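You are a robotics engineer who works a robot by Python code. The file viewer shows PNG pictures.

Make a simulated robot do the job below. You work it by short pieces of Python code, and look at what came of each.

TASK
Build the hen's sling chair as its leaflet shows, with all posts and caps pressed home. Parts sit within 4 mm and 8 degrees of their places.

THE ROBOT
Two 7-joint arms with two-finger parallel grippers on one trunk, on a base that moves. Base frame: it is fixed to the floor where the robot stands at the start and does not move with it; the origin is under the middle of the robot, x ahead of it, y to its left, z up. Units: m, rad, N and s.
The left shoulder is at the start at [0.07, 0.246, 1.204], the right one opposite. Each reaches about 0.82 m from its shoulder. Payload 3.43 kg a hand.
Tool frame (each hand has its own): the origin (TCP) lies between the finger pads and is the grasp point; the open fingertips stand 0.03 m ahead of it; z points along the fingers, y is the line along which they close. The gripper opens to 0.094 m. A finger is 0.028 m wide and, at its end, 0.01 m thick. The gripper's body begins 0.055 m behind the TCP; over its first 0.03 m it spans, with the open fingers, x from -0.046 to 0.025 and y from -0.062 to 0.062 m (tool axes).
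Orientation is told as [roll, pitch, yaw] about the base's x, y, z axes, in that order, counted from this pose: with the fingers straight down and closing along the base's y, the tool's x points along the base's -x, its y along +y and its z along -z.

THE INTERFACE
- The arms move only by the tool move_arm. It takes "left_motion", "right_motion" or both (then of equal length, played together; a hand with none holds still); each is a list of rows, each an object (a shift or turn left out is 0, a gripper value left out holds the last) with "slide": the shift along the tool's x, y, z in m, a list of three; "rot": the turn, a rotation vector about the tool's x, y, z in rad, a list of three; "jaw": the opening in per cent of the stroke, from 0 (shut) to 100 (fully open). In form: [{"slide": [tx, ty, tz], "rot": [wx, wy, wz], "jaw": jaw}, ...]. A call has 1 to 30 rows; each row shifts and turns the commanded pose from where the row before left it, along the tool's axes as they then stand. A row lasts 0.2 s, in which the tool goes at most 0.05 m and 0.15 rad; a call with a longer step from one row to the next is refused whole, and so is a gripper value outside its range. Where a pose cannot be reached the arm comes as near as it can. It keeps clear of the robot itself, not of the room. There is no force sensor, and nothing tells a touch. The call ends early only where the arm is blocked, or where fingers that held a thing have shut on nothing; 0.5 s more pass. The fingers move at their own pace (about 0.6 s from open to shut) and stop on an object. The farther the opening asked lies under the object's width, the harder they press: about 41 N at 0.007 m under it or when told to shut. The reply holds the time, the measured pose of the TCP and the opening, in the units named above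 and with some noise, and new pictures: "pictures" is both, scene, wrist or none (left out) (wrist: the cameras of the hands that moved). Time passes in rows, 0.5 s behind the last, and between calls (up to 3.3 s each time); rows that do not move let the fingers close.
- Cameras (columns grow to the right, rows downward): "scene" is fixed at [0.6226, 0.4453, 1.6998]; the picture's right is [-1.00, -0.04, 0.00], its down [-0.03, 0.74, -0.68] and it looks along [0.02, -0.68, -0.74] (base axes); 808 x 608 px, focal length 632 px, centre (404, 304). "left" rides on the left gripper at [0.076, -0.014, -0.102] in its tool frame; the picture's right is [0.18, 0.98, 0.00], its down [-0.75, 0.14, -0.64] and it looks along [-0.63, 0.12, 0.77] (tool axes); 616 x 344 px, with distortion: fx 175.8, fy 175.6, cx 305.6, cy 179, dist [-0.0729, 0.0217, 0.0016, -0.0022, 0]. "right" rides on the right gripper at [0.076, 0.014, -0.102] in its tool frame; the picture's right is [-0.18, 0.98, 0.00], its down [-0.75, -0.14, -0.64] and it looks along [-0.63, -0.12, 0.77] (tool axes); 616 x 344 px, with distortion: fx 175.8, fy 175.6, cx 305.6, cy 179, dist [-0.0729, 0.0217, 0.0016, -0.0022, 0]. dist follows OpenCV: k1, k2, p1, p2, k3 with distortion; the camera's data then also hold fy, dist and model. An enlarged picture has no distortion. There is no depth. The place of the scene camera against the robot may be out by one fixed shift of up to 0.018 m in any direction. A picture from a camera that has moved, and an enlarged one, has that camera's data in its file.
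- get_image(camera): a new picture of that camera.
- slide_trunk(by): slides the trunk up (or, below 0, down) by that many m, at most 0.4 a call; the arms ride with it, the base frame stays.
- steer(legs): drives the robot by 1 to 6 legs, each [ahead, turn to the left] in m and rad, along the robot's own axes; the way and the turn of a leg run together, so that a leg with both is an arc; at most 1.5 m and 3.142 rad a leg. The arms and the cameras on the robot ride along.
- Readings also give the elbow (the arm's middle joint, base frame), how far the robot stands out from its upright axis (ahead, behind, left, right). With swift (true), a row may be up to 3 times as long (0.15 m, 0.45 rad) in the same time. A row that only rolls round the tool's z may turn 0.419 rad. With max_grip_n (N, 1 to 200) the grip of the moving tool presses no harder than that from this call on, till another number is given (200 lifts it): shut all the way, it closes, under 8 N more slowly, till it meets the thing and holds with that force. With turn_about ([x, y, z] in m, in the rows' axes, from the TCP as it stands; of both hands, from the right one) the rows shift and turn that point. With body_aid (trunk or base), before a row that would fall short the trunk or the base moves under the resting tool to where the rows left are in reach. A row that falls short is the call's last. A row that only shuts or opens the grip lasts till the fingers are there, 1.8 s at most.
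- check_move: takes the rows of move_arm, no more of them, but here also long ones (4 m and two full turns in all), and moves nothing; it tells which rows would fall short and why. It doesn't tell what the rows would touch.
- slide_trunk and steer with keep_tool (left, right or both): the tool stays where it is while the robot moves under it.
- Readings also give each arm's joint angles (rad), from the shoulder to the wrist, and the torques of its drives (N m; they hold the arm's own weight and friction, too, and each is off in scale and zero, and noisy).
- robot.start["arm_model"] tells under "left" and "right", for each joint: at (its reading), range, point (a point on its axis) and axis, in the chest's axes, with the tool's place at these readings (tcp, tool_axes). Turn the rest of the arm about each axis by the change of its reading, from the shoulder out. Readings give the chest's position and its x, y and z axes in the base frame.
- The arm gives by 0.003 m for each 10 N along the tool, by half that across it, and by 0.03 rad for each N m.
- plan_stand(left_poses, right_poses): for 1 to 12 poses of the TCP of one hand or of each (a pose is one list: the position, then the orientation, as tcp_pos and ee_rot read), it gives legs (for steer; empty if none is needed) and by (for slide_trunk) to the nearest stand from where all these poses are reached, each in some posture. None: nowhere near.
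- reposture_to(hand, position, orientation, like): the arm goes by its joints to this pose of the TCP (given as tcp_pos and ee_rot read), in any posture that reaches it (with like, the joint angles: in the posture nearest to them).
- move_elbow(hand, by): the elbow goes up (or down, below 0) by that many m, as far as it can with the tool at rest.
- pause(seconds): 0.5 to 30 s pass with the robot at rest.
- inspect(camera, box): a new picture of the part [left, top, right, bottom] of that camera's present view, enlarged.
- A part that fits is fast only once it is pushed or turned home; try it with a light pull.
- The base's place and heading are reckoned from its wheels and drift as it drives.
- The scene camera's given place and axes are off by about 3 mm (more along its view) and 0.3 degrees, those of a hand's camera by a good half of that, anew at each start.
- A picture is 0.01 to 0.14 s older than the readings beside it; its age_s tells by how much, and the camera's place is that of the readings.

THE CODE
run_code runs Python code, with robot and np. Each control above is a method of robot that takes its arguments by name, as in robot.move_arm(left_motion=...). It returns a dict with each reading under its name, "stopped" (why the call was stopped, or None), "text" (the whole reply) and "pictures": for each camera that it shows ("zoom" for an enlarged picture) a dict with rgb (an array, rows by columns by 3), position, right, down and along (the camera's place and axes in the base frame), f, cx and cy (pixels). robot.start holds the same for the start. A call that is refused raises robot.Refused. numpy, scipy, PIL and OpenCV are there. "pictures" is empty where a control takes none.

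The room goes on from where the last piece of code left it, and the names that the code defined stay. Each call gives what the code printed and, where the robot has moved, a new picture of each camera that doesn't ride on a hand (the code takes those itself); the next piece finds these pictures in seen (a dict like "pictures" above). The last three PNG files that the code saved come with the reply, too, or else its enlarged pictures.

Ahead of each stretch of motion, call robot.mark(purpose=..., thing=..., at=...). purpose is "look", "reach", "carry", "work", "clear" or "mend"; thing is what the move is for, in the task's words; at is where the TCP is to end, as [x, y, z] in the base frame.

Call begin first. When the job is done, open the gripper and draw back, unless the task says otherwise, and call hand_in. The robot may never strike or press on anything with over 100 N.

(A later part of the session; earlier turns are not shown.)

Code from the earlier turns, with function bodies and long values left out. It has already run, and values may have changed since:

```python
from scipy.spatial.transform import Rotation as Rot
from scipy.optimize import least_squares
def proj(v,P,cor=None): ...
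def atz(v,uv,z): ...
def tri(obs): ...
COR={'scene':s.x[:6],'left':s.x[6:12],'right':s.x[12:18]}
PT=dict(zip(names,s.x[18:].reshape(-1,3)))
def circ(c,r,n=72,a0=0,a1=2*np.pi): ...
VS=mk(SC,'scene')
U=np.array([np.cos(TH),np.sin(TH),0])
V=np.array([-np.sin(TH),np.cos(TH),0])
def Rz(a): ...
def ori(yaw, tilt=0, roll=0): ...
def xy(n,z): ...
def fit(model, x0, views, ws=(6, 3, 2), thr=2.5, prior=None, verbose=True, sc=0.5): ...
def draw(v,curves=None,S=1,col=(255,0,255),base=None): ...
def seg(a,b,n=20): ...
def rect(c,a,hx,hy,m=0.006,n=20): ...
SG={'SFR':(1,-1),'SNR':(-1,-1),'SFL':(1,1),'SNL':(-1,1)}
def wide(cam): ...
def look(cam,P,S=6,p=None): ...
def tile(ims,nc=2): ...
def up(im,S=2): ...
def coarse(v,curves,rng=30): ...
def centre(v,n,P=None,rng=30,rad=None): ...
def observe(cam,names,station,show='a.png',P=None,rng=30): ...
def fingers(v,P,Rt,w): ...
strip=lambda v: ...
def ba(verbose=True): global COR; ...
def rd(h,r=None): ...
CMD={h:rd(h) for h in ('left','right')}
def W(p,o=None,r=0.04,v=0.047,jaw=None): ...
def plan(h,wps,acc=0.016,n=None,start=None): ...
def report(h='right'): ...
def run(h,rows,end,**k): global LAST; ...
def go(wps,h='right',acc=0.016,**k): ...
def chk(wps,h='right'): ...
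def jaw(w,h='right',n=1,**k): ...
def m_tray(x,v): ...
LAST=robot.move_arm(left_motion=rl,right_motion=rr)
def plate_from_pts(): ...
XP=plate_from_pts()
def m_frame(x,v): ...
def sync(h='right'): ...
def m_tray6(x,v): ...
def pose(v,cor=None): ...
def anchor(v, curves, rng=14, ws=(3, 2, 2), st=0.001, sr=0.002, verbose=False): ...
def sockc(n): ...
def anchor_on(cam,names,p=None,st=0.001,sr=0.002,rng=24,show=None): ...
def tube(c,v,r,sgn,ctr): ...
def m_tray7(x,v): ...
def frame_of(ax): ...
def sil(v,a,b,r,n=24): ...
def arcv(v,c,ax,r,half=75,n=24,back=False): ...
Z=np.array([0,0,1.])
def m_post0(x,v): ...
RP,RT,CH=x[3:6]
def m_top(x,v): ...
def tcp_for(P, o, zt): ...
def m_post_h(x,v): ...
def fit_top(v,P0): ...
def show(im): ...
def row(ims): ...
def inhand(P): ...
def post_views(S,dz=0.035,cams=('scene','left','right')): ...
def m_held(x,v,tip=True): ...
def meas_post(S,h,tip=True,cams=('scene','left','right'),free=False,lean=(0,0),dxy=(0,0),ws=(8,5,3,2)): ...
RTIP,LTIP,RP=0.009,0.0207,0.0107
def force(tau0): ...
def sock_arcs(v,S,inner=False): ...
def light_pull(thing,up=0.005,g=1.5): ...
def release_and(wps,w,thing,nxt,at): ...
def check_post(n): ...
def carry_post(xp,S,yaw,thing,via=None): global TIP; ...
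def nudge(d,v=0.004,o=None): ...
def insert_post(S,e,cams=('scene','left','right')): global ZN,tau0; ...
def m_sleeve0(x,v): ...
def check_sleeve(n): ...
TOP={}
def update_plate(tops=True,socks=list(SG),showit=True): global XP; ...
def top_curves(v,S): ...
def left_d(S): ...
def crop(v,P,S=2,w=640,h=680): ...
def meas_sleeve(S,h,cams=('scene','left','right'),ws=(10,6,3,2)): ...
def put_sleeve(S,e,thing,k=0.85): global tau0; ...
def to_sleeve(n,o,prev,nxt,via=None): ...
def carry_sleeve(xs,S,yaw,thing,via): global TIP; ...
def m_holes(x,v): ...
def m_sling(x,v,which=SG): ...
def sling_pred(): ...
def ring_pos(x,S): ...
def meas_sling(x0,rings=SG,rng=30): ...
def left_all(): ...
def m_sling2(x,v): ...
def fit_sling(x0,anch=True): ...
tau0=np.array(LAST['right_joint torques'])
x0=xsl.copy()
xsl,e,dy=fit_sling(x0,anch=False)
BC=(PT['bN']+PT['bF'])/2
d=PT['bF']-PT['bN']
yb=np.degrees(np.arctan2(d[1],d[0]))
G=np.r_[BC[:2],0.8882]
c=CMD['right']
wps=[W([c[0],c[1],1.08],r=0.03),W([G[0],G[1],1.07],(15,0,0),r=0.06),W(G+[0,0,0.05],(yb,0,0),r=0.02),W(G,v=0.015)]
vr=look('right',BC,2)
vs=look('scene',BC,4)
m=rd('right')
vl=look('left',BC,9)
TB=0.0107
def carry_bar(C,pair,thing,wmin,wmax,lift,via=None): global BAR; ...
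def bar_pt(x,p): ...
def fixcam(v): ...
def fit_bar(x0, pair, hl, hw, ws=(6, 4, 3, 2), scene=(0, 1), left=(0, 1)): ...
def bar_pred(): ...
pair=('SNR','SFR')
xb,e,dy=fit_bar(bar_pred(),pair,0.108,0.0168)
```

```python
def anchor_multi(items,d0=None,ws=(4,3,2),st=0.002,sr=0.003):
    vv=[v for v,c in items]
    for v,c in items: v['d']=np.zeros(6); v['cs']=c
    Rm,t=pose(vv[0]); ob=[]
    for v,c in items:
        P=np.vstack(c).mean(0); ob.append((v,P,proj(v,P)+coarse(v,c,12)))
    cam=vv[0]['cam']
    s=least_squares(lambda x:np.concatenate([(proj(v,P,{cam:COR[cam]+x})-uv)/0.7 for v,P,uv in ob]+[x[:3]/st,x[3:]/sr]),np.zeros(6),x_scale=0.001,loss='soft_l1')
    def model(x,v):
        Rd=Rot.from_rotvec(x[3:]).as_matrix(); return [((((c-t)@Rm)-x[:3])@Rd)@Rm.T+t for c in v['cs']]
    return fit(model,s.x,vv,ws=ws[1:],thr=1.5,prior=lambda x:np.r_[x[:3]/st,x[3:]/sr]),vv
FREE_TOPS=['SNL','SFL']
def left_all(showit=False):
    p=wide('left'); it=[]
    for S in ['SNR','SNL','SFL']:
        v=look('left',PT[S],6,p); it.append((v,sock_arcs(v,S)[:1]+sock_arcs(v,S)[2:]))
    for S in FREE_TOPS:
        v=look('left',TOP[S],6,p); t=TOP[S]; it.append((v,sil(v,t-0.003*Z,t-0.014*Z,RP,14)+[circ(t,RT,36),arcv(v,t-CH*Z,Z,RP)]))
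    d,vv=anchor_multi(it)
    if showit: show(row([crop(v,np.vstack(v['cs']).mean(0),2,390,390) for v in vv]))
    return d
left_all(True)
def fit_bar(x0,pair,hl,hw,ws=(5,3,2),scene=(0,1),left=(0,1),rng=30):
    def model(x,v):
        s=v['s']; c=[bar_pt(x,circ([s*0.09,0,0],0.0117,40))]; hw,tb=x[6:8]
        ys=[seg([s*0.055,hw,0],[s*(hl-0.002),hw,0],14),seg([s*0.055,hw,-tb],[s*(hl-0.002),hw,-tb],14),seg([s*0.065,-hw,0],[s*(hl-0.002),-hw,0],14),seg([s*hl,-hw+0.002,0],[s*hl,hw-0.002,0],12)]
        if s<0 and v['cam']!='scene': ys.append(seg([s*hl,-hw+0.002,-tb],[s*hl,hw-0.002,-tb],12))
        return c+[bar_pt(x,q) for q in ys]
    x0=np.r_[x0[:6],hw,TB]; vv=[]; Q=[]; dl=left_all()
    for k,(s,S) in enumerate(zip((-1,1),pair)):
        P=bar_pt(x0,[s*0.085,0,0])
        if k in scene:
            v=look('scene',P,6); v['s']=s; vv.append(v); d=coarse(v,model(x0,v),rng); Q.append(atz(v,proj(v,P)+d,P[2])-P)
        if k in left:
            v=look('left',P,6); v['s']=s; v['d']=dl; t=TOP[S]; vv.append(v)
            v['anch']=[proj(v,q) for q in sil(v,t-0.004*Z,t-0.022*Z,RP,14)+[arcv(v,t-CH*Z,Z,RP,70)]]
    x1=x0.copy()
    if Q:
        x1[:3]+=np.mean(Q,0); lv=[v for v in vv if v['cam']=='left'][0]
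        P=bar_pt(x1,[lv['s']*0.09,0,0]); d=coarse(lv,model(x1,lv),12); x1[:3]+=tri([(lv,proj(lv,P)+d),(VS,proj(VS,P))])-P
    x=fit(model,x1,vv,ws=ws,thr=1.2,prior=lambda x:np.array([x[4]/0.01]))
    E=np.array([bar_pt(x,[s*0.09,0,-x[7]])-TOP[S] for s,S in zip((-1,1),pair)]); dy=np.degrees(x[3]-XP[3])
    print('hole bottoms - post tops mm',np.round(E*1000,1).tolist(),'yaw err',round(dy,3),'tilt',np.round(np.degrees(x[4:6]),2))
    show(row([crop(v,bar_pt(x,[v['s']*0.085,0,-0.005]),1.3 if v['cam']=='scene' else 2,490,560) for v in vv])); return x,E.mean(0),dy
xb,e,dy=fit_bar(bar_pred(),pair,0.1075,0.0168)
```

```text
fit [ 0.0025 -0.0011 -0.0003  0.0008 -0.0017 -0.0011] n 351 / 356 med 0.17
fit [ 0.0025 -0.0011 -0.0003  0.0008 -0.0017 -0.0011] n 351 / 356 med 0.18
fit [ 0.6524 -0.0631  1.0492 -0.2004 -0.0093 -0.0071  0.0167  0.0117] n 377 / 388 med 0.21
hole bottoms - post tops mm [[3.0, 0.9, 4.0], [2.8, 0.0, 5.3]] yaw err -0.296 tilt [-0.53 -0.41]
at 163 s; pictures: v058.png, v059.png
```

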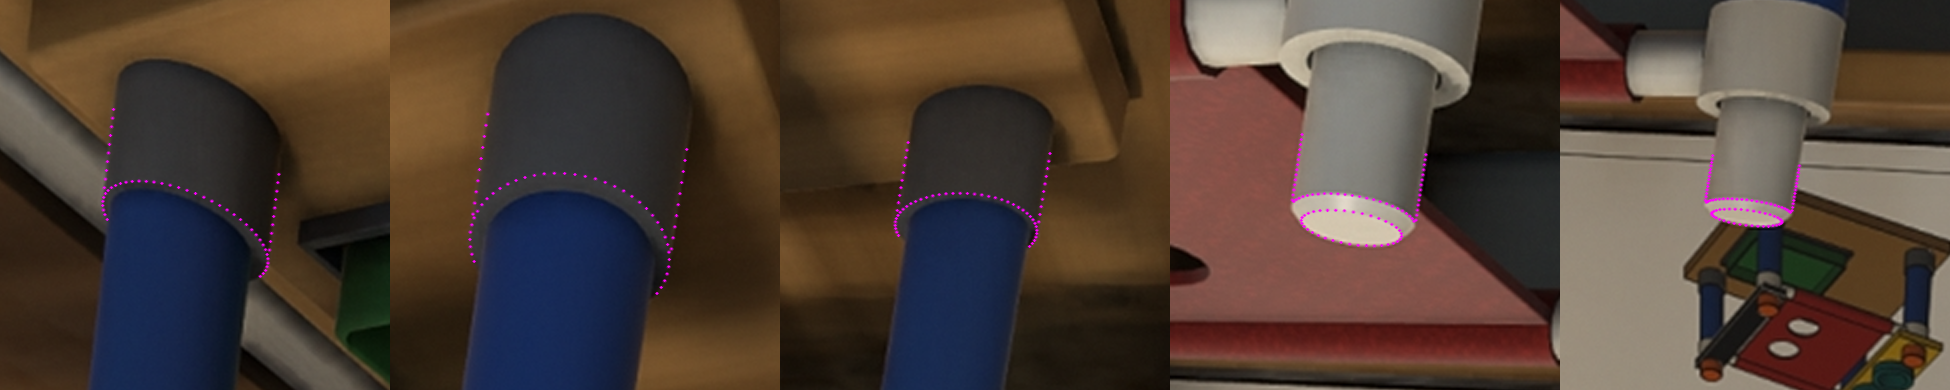

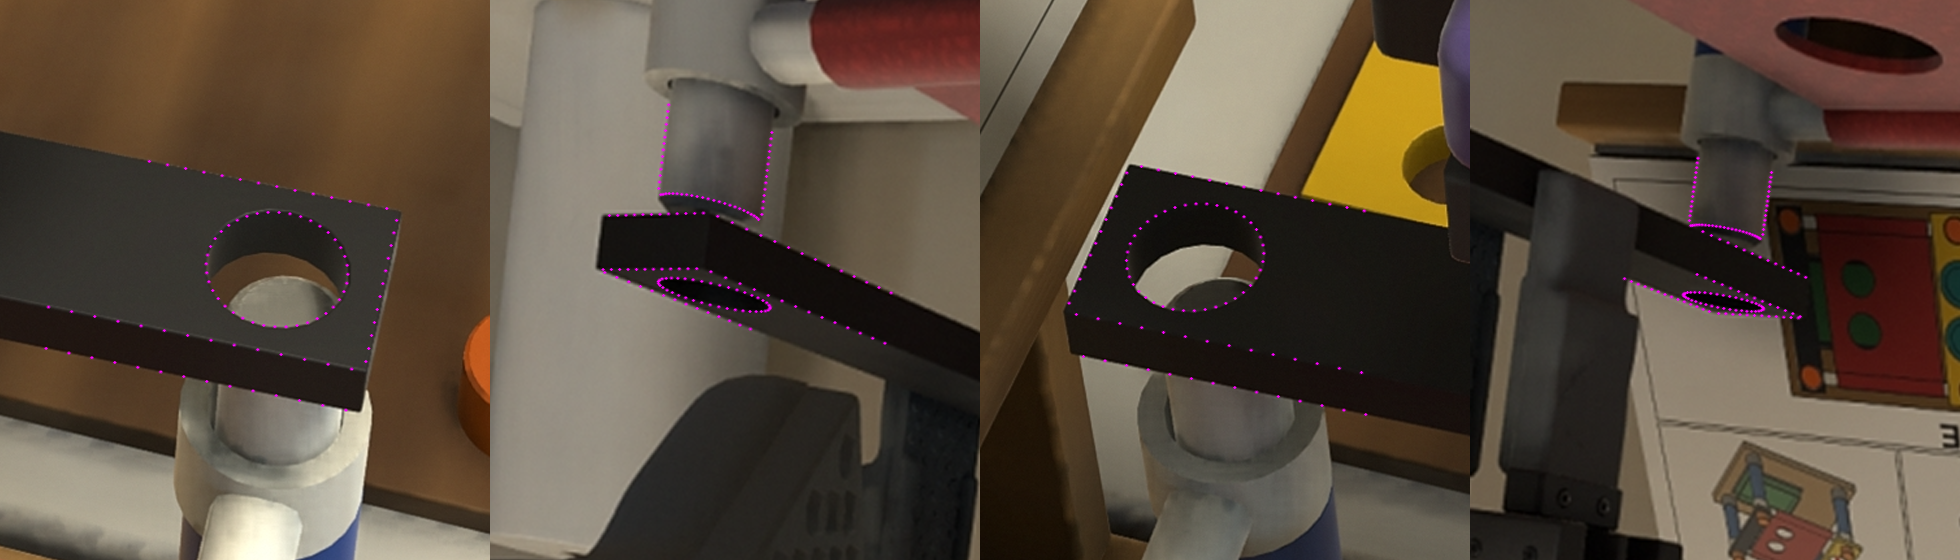

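```python
TB=0.0118
def put_bar(xb,e,dy,pair,hl,hw,thing,**k):
    global tau0
    robot.mark(purpose='work',thing=thing+' onto its posts',at=(rd('right')[:3]-[e[0],e[1],xb[2]-1.018]).tolist())
    tau0=np.array(LAST['right_joint torques']); c=CMD['right'].copy(); d=np.array([-0.9*e[0],-0.9*e[1],-e[2]-0.005])
    go([W(c[:3]+[d[0],d[1],-max(0,e[2]-0.004)],(c[3]-0.8*dy,c[4]+0.8*np.degrees(xb[5]),0),r=0.001,v=0.003),W(c[:3]+d,v=0.003)]); print(force(tau0))
    x0=xb.copy(); x0[:3]+=d; x0[3]=XP[3]; x0[5]=0
    xb,e,dy=fit_bar(x0,pair,hl,hw,rng=16,**k)
    assert e[2]<-0.003 and abs(xb[5])<0.012
    c=CMD['right'][:3].copy(); d=np.array([-0.7*e[0],-0.7*e[1],1.0183-xb[2]])
    go([W(c+d,v=0.008)],acc=0.006); print(force(tau0))
    vs=look('scene',xb[:3],3.5); vl=look('left',np.r_[xb[:2],1.0],5); show(row([vs['rgb'],up(vl['rgb'],1.8)]))
put_bar(xb,e,dy,pair,0.1075,0.0168,'black bar')
```

```text
right t 164.5 stop None tcp [ 0.6485 -0.0631  1.0624] [-10.94   0.06  -0.34] err mm [ 0.3  1.3 -1.2] deg [ 0.01  0.38 -0.34] w 0.0328 
   q [2.496, -0.187, -0.489, 1.885, 0.846, -0.956, 0.248] tau [13.02, -3.13, -3.38, -3.89, 0.21, 0.12, -0.01] chest [0.057, 0.0147, 1.2497]
[-4.3  2.6  0.7]
fit [ 0.0025 -0.0011 -0.0003  0.0008 -0.0018 -0.0011] n 354 / 356 med 0.18
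fit [ 0.6493 -0.0625  1.0397 -0.1936 -0.0088 -0.0075  0.0168  0.0117] n 377 / 388 med 0.2
hole bottoms - post tops mm [[-0.2, 1.0, -5.5], [-0.1, 1.3, -4.1]] yaw err 0.094 tilt [-0.51 -0.43]
right t 165.8 stop None tcp [ 0.6491 -0.0654  1.0405] [-10.94  -0.34  -0.11] err mm [ 0.8 -0.2 -1.7] deg [ 0.01 -0.02 -0.11] w 0.0328 
   q [2.454, -0.157, -0.476, 1.885, 0.846, -0.902, 0.211] tau [12.89, -1.79, -3.56, -3.92, 0.05, -0.15, 0.08] chest [0.0571, 0.0149, 1.2497]
[-1.6  0.7  0.3]
at 166 s; pictures: scene, v060.png, v061.png
```

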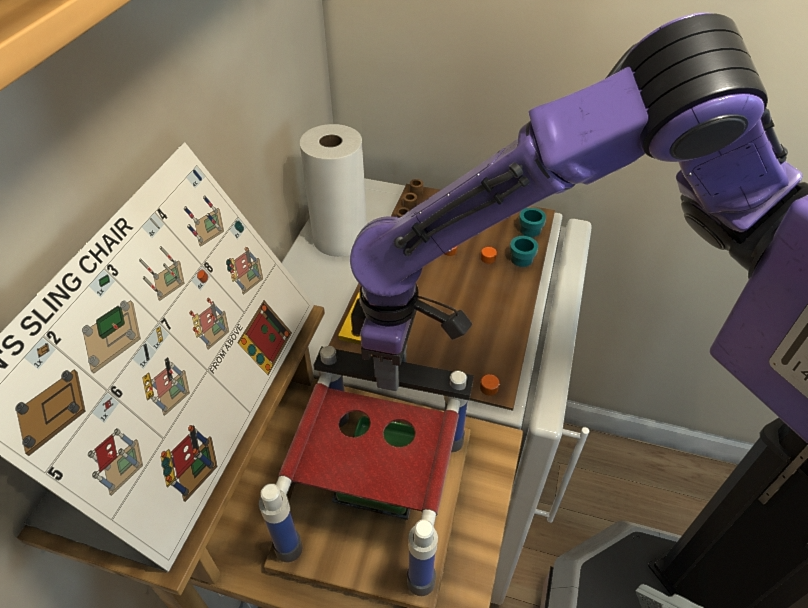

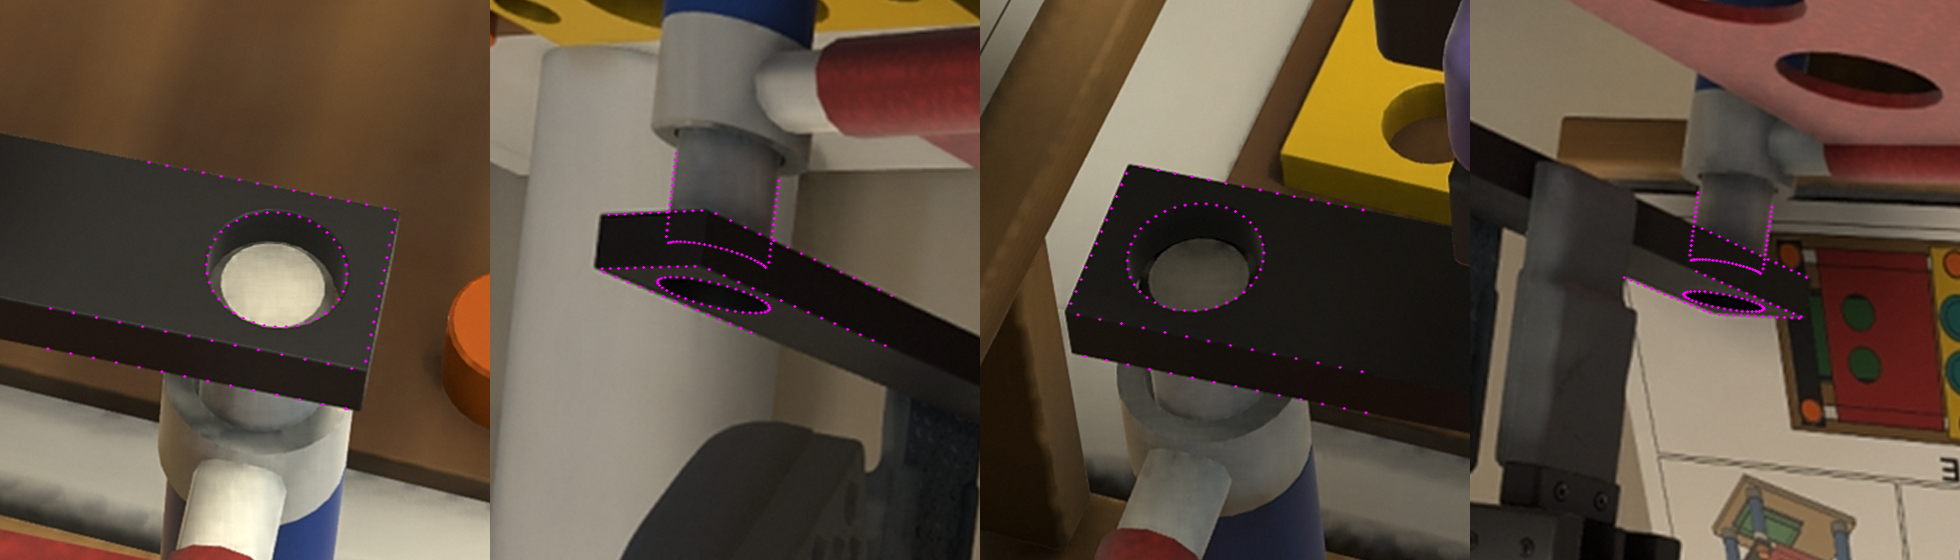

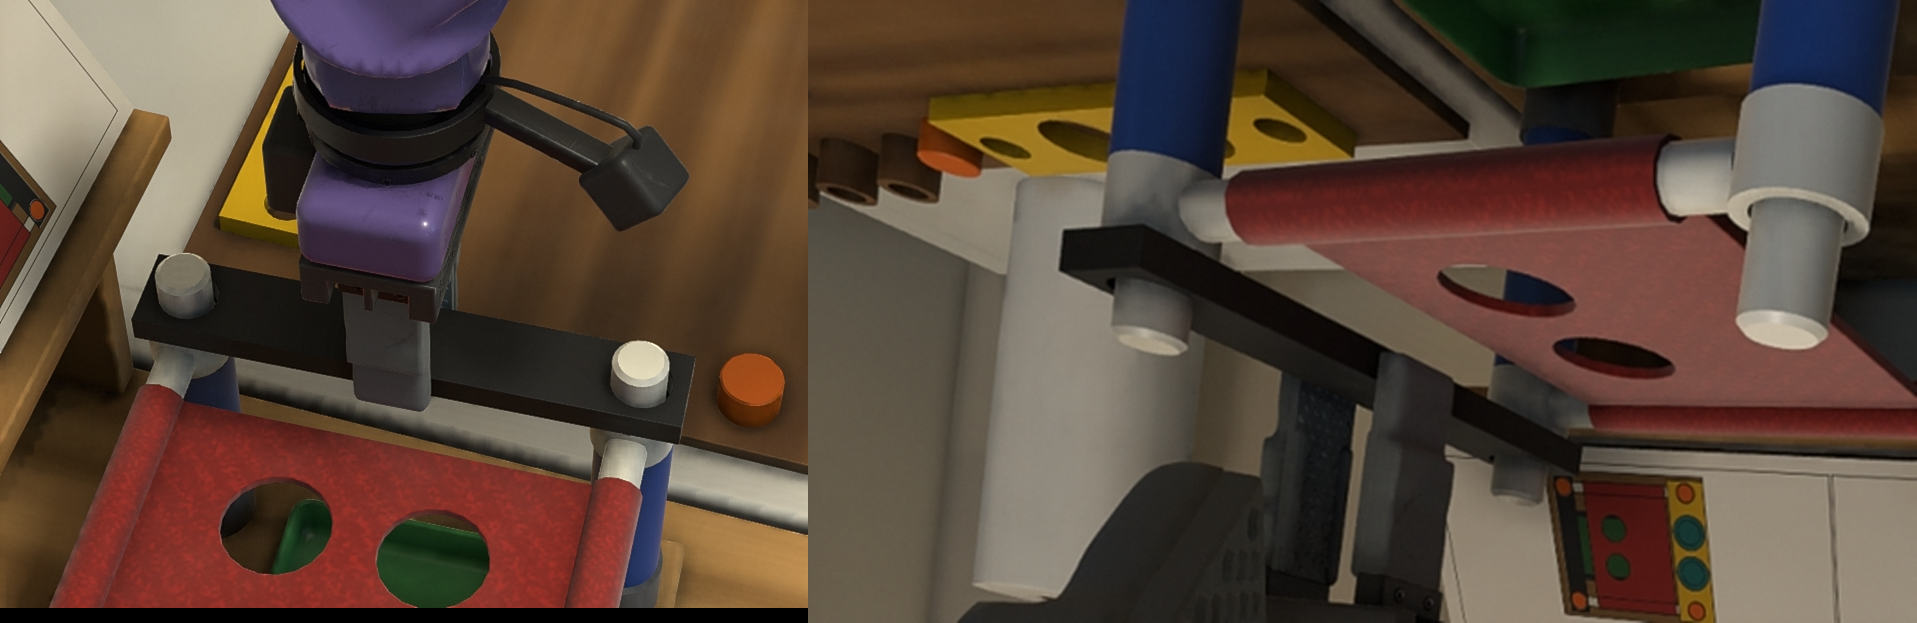

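```python
YC=(PT['y1']+PT['y4'])/2; d=PT['y1']-PT['y4']; yy=np.degrees(np.arctan2(d[1],d[0])); print(YC,yy)
G=np.r_[YC[:2]+[-0.001,0],0.888]; c=CMD['right']
wps=[W([c[0],c[1],1.082],r=0.022),W([0.68,-0.27,1.04],(-65,0,0),r=0.08,jaw=0.082),W(G+[0,0,0.055],(yy,0,0),r=0.025),W(G,v=0.015)]
assert 'every row' in chk(wps)
release_and(wps,0.054,'black bar','yellow bar',G)
update_plate(socks=['SFL','SNL','SNR'],showit=False)
vr=look('right',YC,2); vs=look('scene',YC,4); m=rd('right')
show(row([draw(vs,fingers(vs,m[:3],ori(*m[3:]),0.082)),draw(vr,[proj(vr,q) for q in rect(YC,np.radians(yy),0.108,0.0297)],1.7)]))
```

```text
[ 0.6995 -0.345   0.8667] -104.2156545946488
19 rows: every row is in reach
right t 166.4 stop None tcp [ 0.6492 -0.0653  1.0403] [-10.94  -0.34  -0.11] err mm [ 0.9 -0.1 -1.9] deg [ 0.01 -0.02 -0.11] w 0.0538 
   q [2.452, -0.155, -0.475, 1.883, 0.846, -0.902, 0.211] tau [12.89, -2.39, -3.95, -3.79, 0.0, 0.02, 0.05] chest [0.057, 0.0149, 1.2497]
right t 170.7 stop None tcp [ 0.6987 -0.345   0.8882] [-103.93   -0.11   -0.29] err mm [ 0.2 -0.   0.2] deg [ 0.28 -0.11 -0.29] w 0.0819 
   q [1.888, 0.487, -0.759, 1.374, 1.145, -0.897, 1.147] tau [11.55, -4.99, -4.42, -2.96, 0.08, 0.15, 0.02] chest [0.0564, 0.0146, 1.2501]
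fit [ 0.6699  0.0393  0.894  -0.1953] n 171 / 180 med 0.51
plate moved mm [-0.01  0.    0.  ] deg -0.004
at 171 s; pictures: scene, v062.png
```

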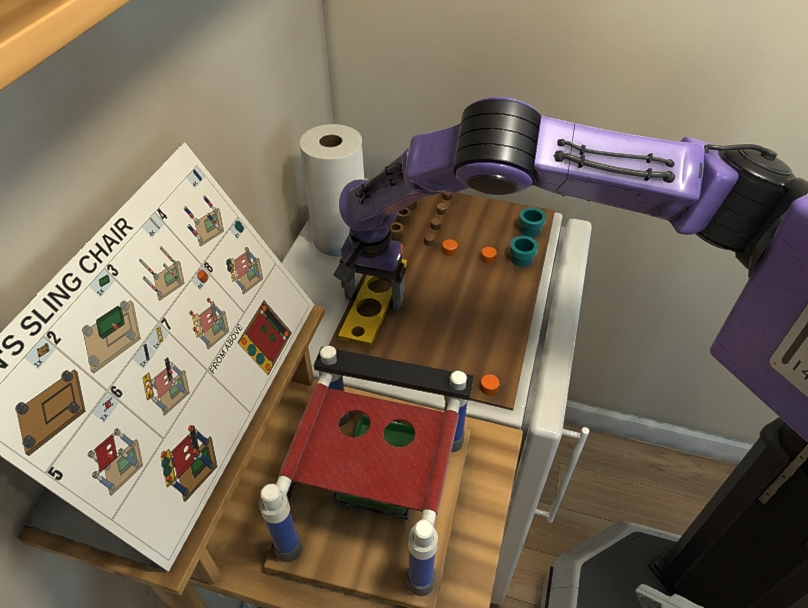

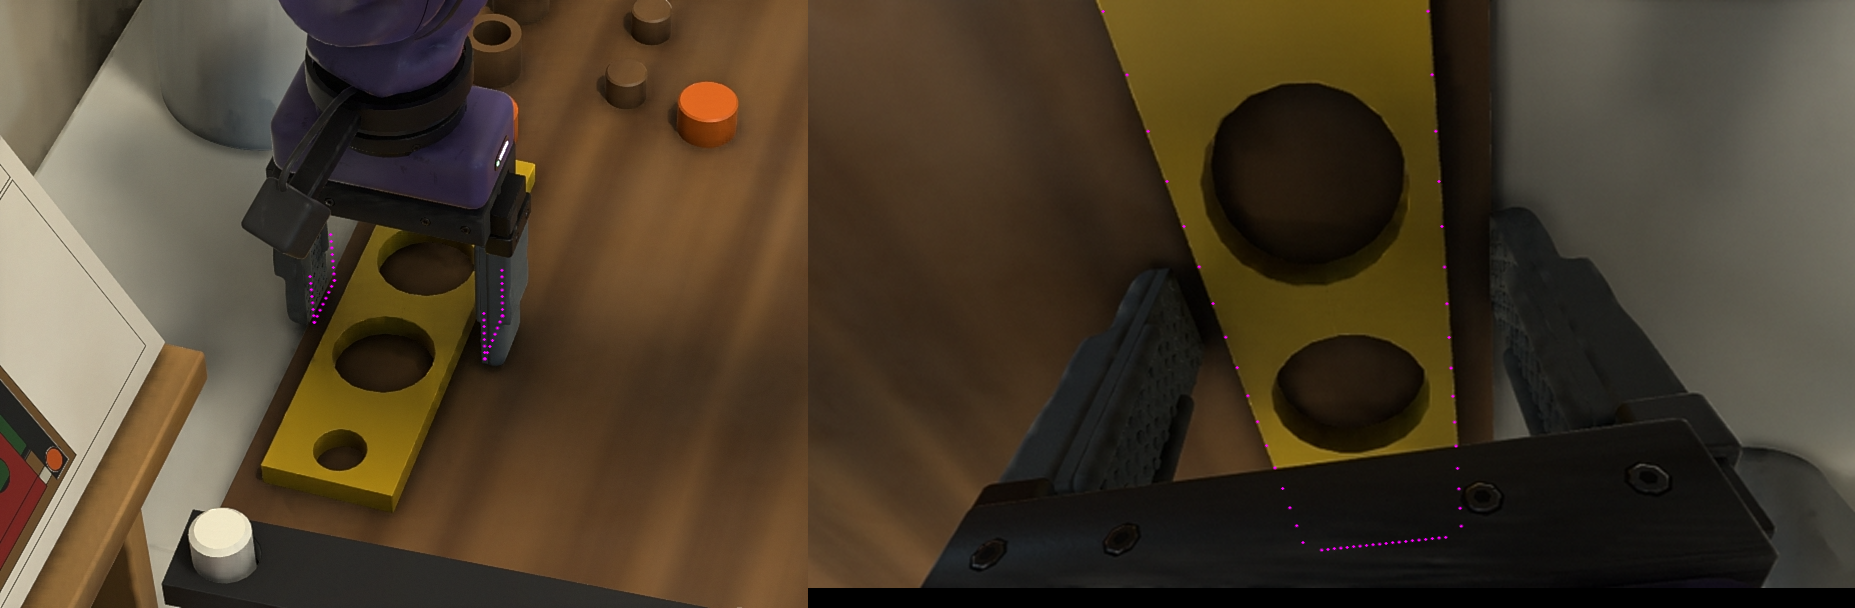

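```python
pair=('SNL','SFL'); FREE_TOPS=['SNR']
lift=lambda c,Hh:[W(c[:3]+[0,0,0.05],r=0.025),W([0.645,-0.27,Hh[2]+0.02],(-65,0,0),r=0.06)]
Hh_=(TOP['SNL']+TOP['SFL'])/2+[0,0,TB+0.007+0.0215]
rows,Q=plan('right',lift(CMD['right'],Hh_)+[W(Hh_+[0,0,0.02],(np.degrees(XP[3]),0,0),r=0.015),W(Hh_,v=0.01)])
for q in Q[:14]:
    cs=np.array([q[:3]+Rz(np.radians(q[3]))@[a*0.108,b*0.03,-0.0335] for a in(1,-1) for b in (1,-1)]); print(np.round([(cs@U).max(),(cs@V).max(),cs[0,2]],3),end=' ')
    assert cs[0,2]>1.045 or (cs@V).max()<0.04 and ((cs@U).max()<0.775 or (cs@V).max()<-0.03 or cs[np.argmax(cs@V)]@U<0.775)
carry_bar(YC,pair,'yellow bar',0.056,0.062,lift)
xb,e,dy=fit_bar(bar_pred(),pair,0.1075,0.0297)
```

```text
[ 0.792 -0.054  0.854] [ 0.792 -0.054  0.862] [ 0.792 -0.054  0.886] [ 0.792 -0.045  0.922] [ 0.792 -0.031  0.953] [ 0.791 -0.019  0.985] [ 0.789 -0.01   1.016] [0.786 0.004 1.043] [0.783 0.035 1.058] [0.782 0.074 1.06 ] [0.78  0.113 1.06 ] [0.776 0.15  1.06 ] [0.772 0.187 1.06 ] [0.766 0.223 1.06 ] 19 rows: every row is in reach
right t 171.6 stop None tcp [ 0.6988 -0.345   0.8882] [-104.22   -0.23   -0.06] err mm [ 0.3 -0.   0.2] deg [-0.01 -0.23 -0.06] w 0.0595 
   q [1.888, 0.487, -0.759, 1.374, 1.145, -0.895, 1.152] tau [11.81, -5.5, -4.64, -2.98, -0.02, -0.09, -0.04] chest [0.0561, 0.0146, 1.2501]
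right t 176.0 stop None tcp [0.6896 0.1427 1.0715] [-11.12  -0.11  -0.11] err mm [-0.8  0.5 -1.6] deg [ 0.08 -0.11 -0.11] w 0.0595 
   q [2.272, -0.197, -0.155, 1.274, 0.618, -1.208, 0.965] tau [17.63, 0.6, -2.69, -4.84, -0.02, 0.17, 0.01] chest [0.0565, 0.0152, 1.2503]
fit [ 0.0022 -0.0013 -0.0001  0.0007 -0.0013 -0.0004] n 268 / 268 med 0.2
fit [ 0.6922  0.1431  1.0504 -0.1963  0.0004 -0.0014  0.0299  0.0116] n 357 / 388 med 0.43
hole bottoms - post tops mm [[1.9, 0.9, 5.8], [1.9, 0.8, 6.1]] yaw err -0.056 tilt [ 0.02 -0.08]
at 176 s; pictures: scene, v063.png
```

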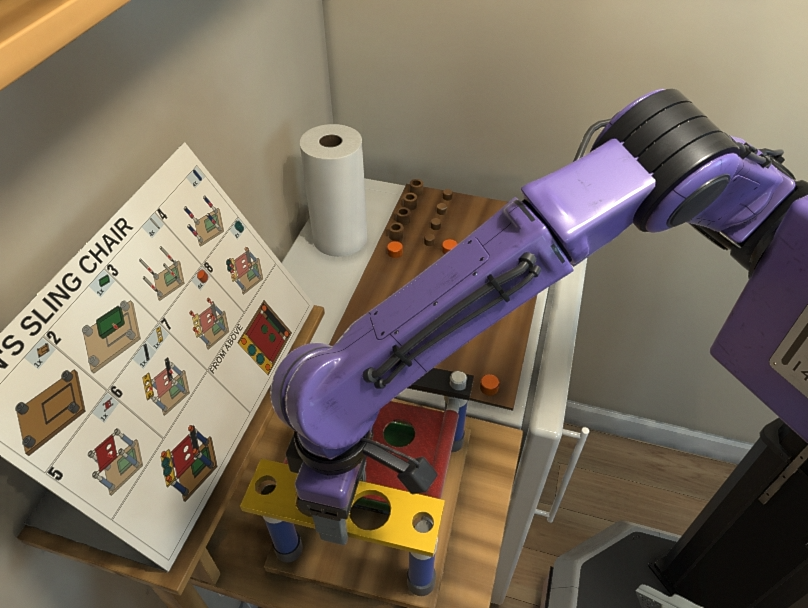

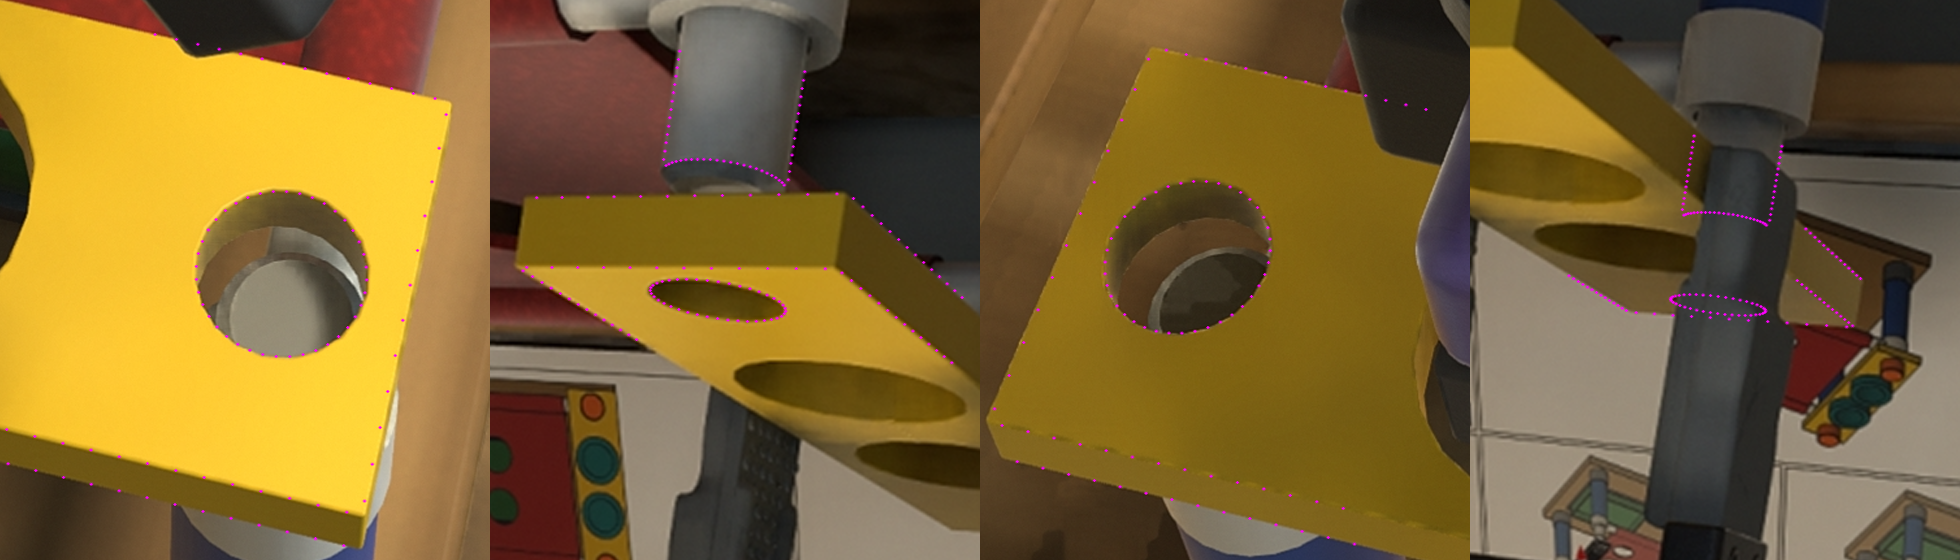

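```python
put_bar(xb,e,dy,pair,0.108,0.0299,'yellow bar')
```

```text
right t 177.3 stop None tcp [0.688  0.1421 1.0621] [-11.12  -0.11  -0.11] err mm [-0.7  0.6 -0.1] deg [ 0.03 -0.05 -0.11] w 0.0595 
   q [2.255, -0.199, -0.155, 1.276, 0.614, -1.183, 0.956] tau [17.31, 1.97, -2.57, -5.22, 0.02, 0.23, 0.01] chest [0.0566, 0.0152, 1.2503]
[ 4.   0.1 -0.7]
fit [ 0.002  -0.0014 -0.0002  0.0004 -0.0012 -0.0002] n 265 / 268 med 0.19
fit [ 0.6916  0.1431  1.0397 -0.1957 -0.0011 -0.0017  0.0299  0.0114] n 366 / 388 med 0.27
hole bottoms - post tops mm [[1.3, 0.8, -4.7], [1.3, 0.8, -4.4]] yaw err -0.019 tilt [-0.06 -0.1 ]
right t 178.7 stop None tcp [0.6889 0.1415 1.0405] [-11.12  -0.17  -0.11] err mm [ 1.1  0.6 -0.2] deg [ 0.03 -0.11 -0.11] w 0.0595 
   q [2.213, -0.195, -0.155, 1.276, 0.604, -1.136, 0.935] tau [17.36, 2.03, -3.26, -4.81, -0.26, 0.32, 0.02] chest [0.0561, 0.0155, 1.2503]
[ 2.8 -1.7 -0.9]
at 179 s; pictures: scene, v064.png, v065.png
```

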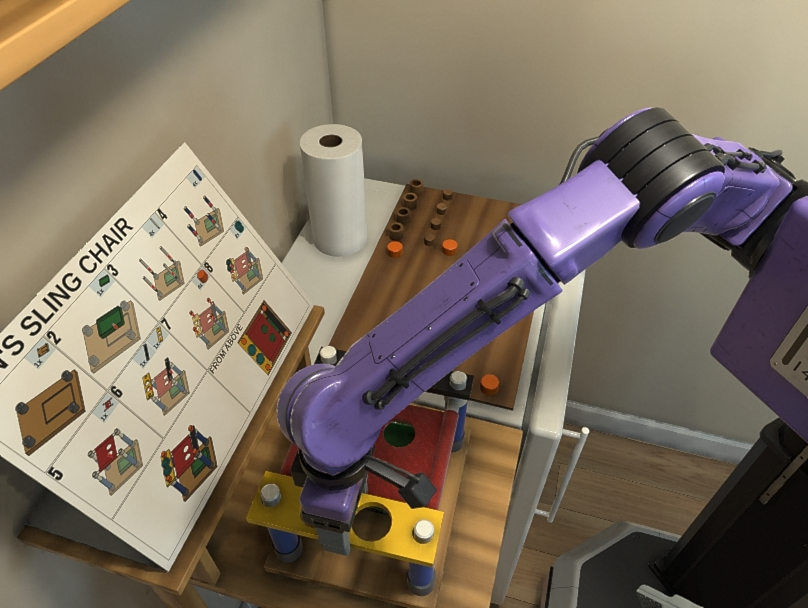

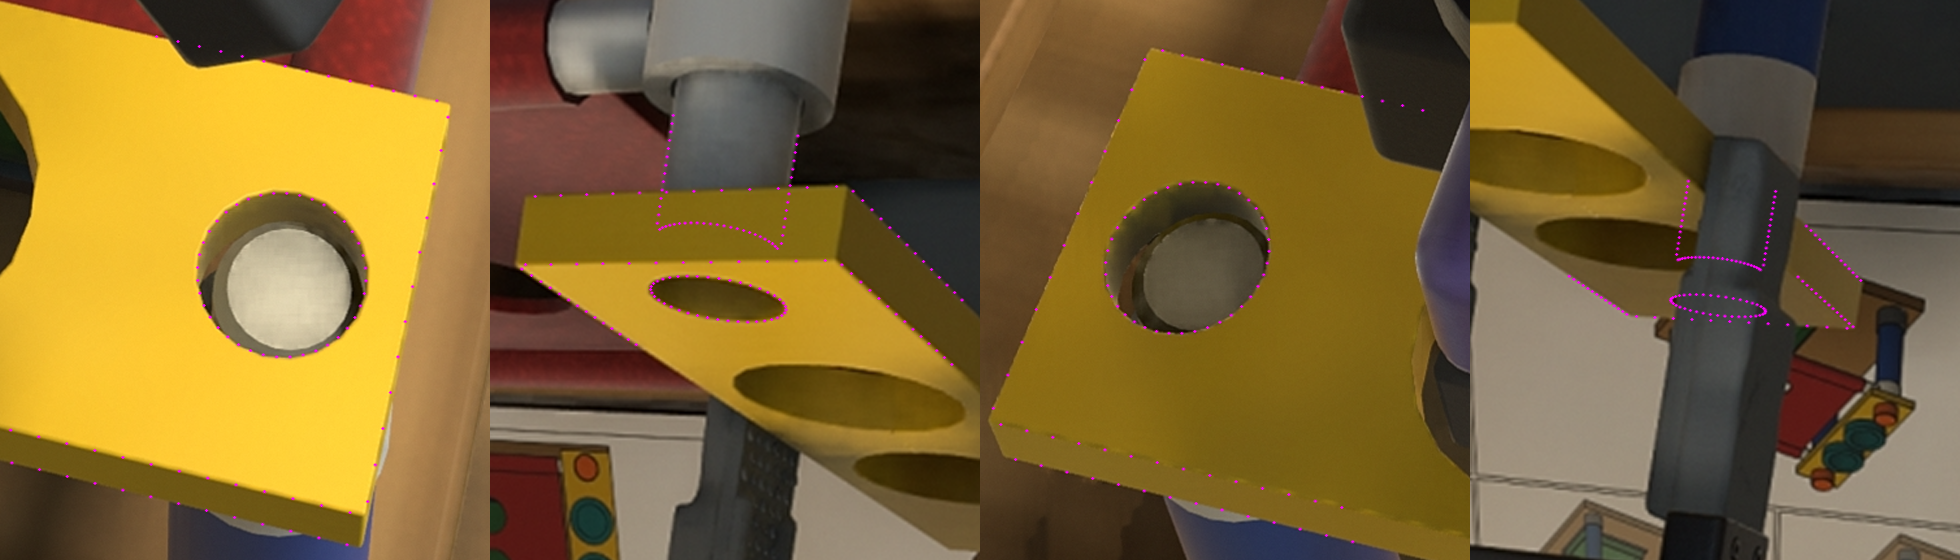

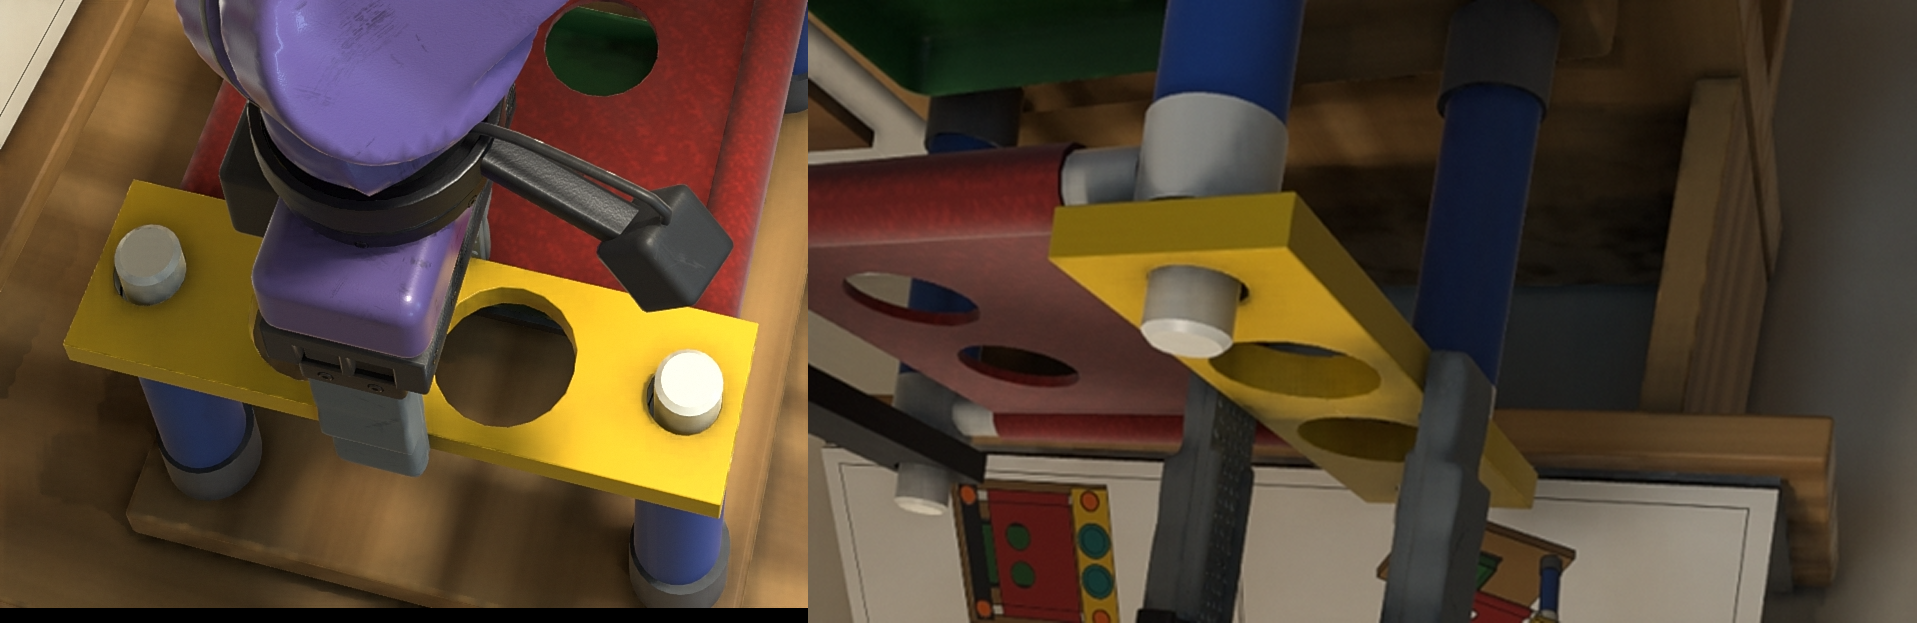

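```python
ZB=0.8552
def m_cap0(x,v):
    b=np.array([x[0],x[1],ZB]); t=b+x[2]*Z
    return [circ(t,x[3]-x[4],36),arcv(v,t-x[4]*Z,Z,x[3],70),arcv(v,b,Z,x[3],70)]+sil(v,b+0.002*Z,t-0.003*Z,x[3],8)
ims=[]
for n in ['c1','c4']:
    v=look('scene',PT[n],6); x=fit(m_cap0,[PT[n][0],PT[n][1],0.018,0.015,0.001],[v],ws=(5,3,2),thr=1); ims.append(crop(v,PT[n],2,400,400))
    if n=='c1': HCAP,RC,CC=x[2:]
    PT[n]=np.r_[x[:2],ZB+x[2]]
show(row(ims))
def m_capr(x,v):
    t=np.array(x[:3]); return [circ(t,RC-CC,40),arcv(v,t-HCAP*Z,Z,RC,60)]
def check_cap(n):
    vr=look('right',PT[n],4); P0=PT[n]
    d=coarse(vr,m_capr(P0,vr),20); P1=atz(vr,proj(vr,P0)+d,P0[2])
    x=fit(m_capr,P1,[vr],ws=(4,3,2),thr=1,prior=lambda x:np.array([(x[2]-P0[2])/0.002]))
    print('cap - expected mm',np.round((x-P0)*1000,1),'in tool',np.round(inhand(x)*1000,1))
    vs=look('scene',PT[n]+[0,0,0.02],5); show(row([vs['rgb'],draw(vr,S=1.7)])); return x
n='c1'; G=np.r_[PT[n][:2],0.8895]; c=CMD['right']
wps=[W([c[0],c[1],1.085],r=0.022),W([0.58,-0.15,1.085],(-14,0,0),r=0.05,jaw=0.052),W(G+[0,0,0.055],r=0.03),W(G,v=0.015)]
assert 'every row' in chk(wps)
release_and(wps,0.078,'yellow bar','first orange cap',G)
xc=check_cap(n)
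```

```text
fit [ 0.4981 -0.1561  0.018   0.0149  0.001 ] n 100 / 100 med 0.11
fit [ 0.6685 -0.4738  0.017   0.0148  0.    ] n 100 / 100 med 0.08
17 rows: every row is in reach
right t 179.2 stop None tcp [0.6903 0.1394 1.0413] [-11.12  -0.17  -0.11] err mm [ 2.5 -1.5  0.6] deg [ 0.03 -0.11 -0.11] w 0.0775 
   q [2.213, -0.194, -0.157, 1.272, 0.604, -1.138, 0.935] tau [17.07, 1.06, -2.55, -4.7, -0.02, 0.06, 0.04] chest [0.0566, 0.0151, 1.2503]
right t 183.1 stop None tcp [ 0.4989 -0.1571  0.8889] [-13.87   0.11  -0.06] err mm [ 0.8 -1.  -0.6] deg [ 0.13  0.11 -0.06] w 0.0517 
   q [2.354, 0.405, -0.361, 2.321, 0.202, 0.054, 0.019] tau [9.09, -5.5, -0.8, -0.86, -0.09, 0.13, 0.0] chest [0.0565, 0.0151, 1.2502]
fit [ 0.4979 -0.1568  0.8739] n 63 / 64 med 0.21
cap - expected mm [-0.2 -0.8  0.7] in tool [ 1.1  0.  15. ]
at 183 s; pictures: scene, v066.png, v067.png
```

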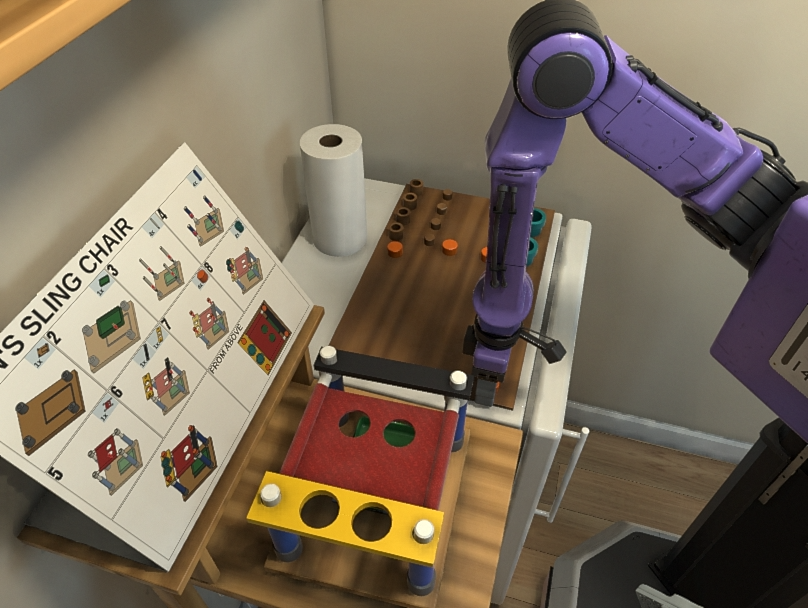

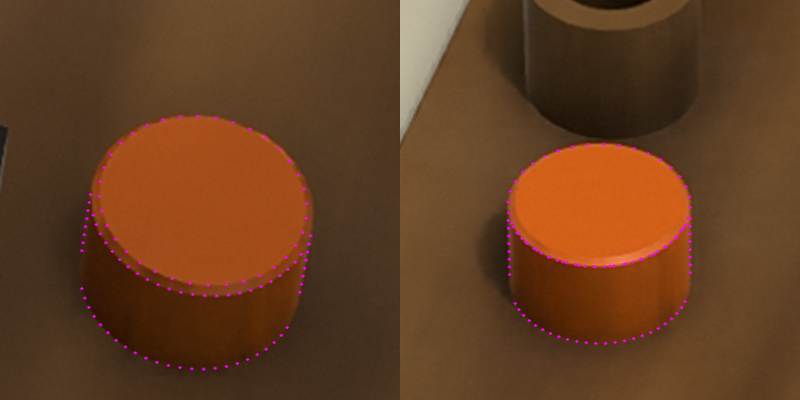

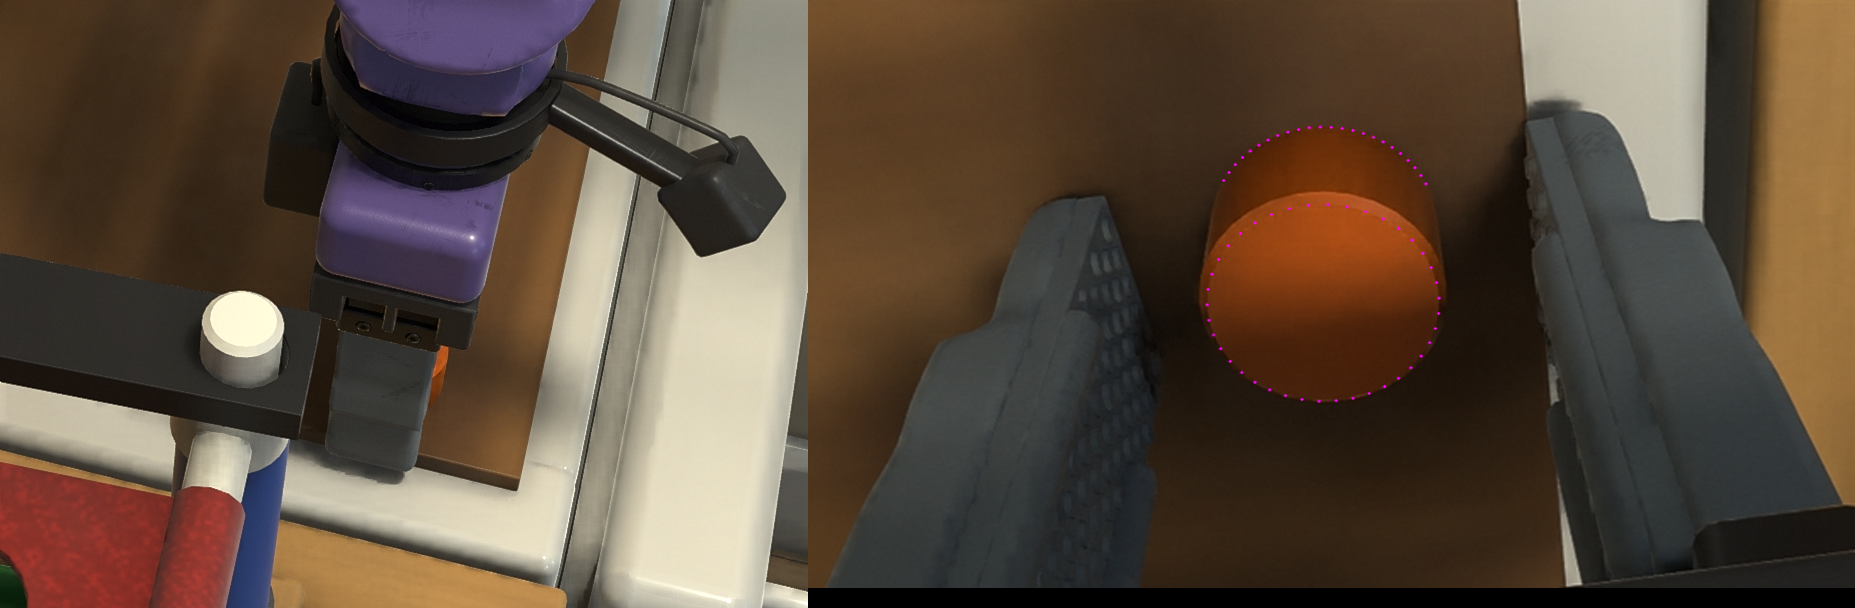

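```python
update_plate(socks=['SFL','SNL','SNR'],showit=False)
FREE_TOPS=['SNR','SNL','SFL']
def m_top2(t,v): return sil(v,t-0.003*Z,t-0.012*Z,RP,10)+[circ(t,RT,36),arcv(v,t-CH*Z,Z,RP)]
for S in SG:
    v=look('scene',TOP[S],6); x=fit(lambda x,v:m_top2(np.r_[x,TOP[S][2]],v),TOP[S][:2],[v],ws=(4,3,2),thr=1,verbose=False); print(S,np.round((x-TOP[S][:2])*1000,2))
XBK,_,_=fit_bar(np.r_[(TOP['SNR']+TOP['SFR'])[:2]/2,1.0178,XP[3],0,0],('SNR','SFR'),0.108,0.0168,rng=8)
XYL,_,_=fit_bar(np.r_[(TOP['SNL']+TOP['SFL'])[:2]/2+[0.001,0.0007],1.0178,XP[3],0,0],('SNL','SFL'),0.108,0.0299,rng=8)
```

```text
fit [ 0.6699  0.0393  0.894  -0.1953] n 168 / 180 med 0.49
plate moved mm [ 0.01 -0.    0.  ] deg 0.003
SFR [ 0.08 -0.14]
SNR [-0.04 -0.15]
SFL [ 0.16 -0.04]
SNL [ 0.07 -0.05]
fit [ 0.0041 -0.0003  0.0009  0.0035 -0.0028 -0.002 ] n 437 / 444 med 0.16
fit [ 0.6484 -0.0642  1.0178 -0.1932 -0.0034  0.0017  0.0168  0.0116] n 361 / 388 med 0.16
hole bottoms - post tops mm [[-1.2, -0.7, -26.5], [-1.2, -0.3, -26.8]] yaw err 0.118 tilt [-0.19  0.1 ]
fit [ 0.0041 -0.0003  0.0009  0.0034 -0.0028 -0.002 ] n 440 / 444 med 0.17
fit [ 0.6914  0.142   1.0178 -0.1969 -0.0006  0.0012  0.0299  0.0114] n 361 / 388 med 0.16
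hole bottoms - post tops mm [[1.2, -0.1, -26.4], [1.1, -0.4, -26.6]] yaw err -0.092 tilt [-0.03  0.07]
at 183 s; pictures: v068.png, v069.png
```

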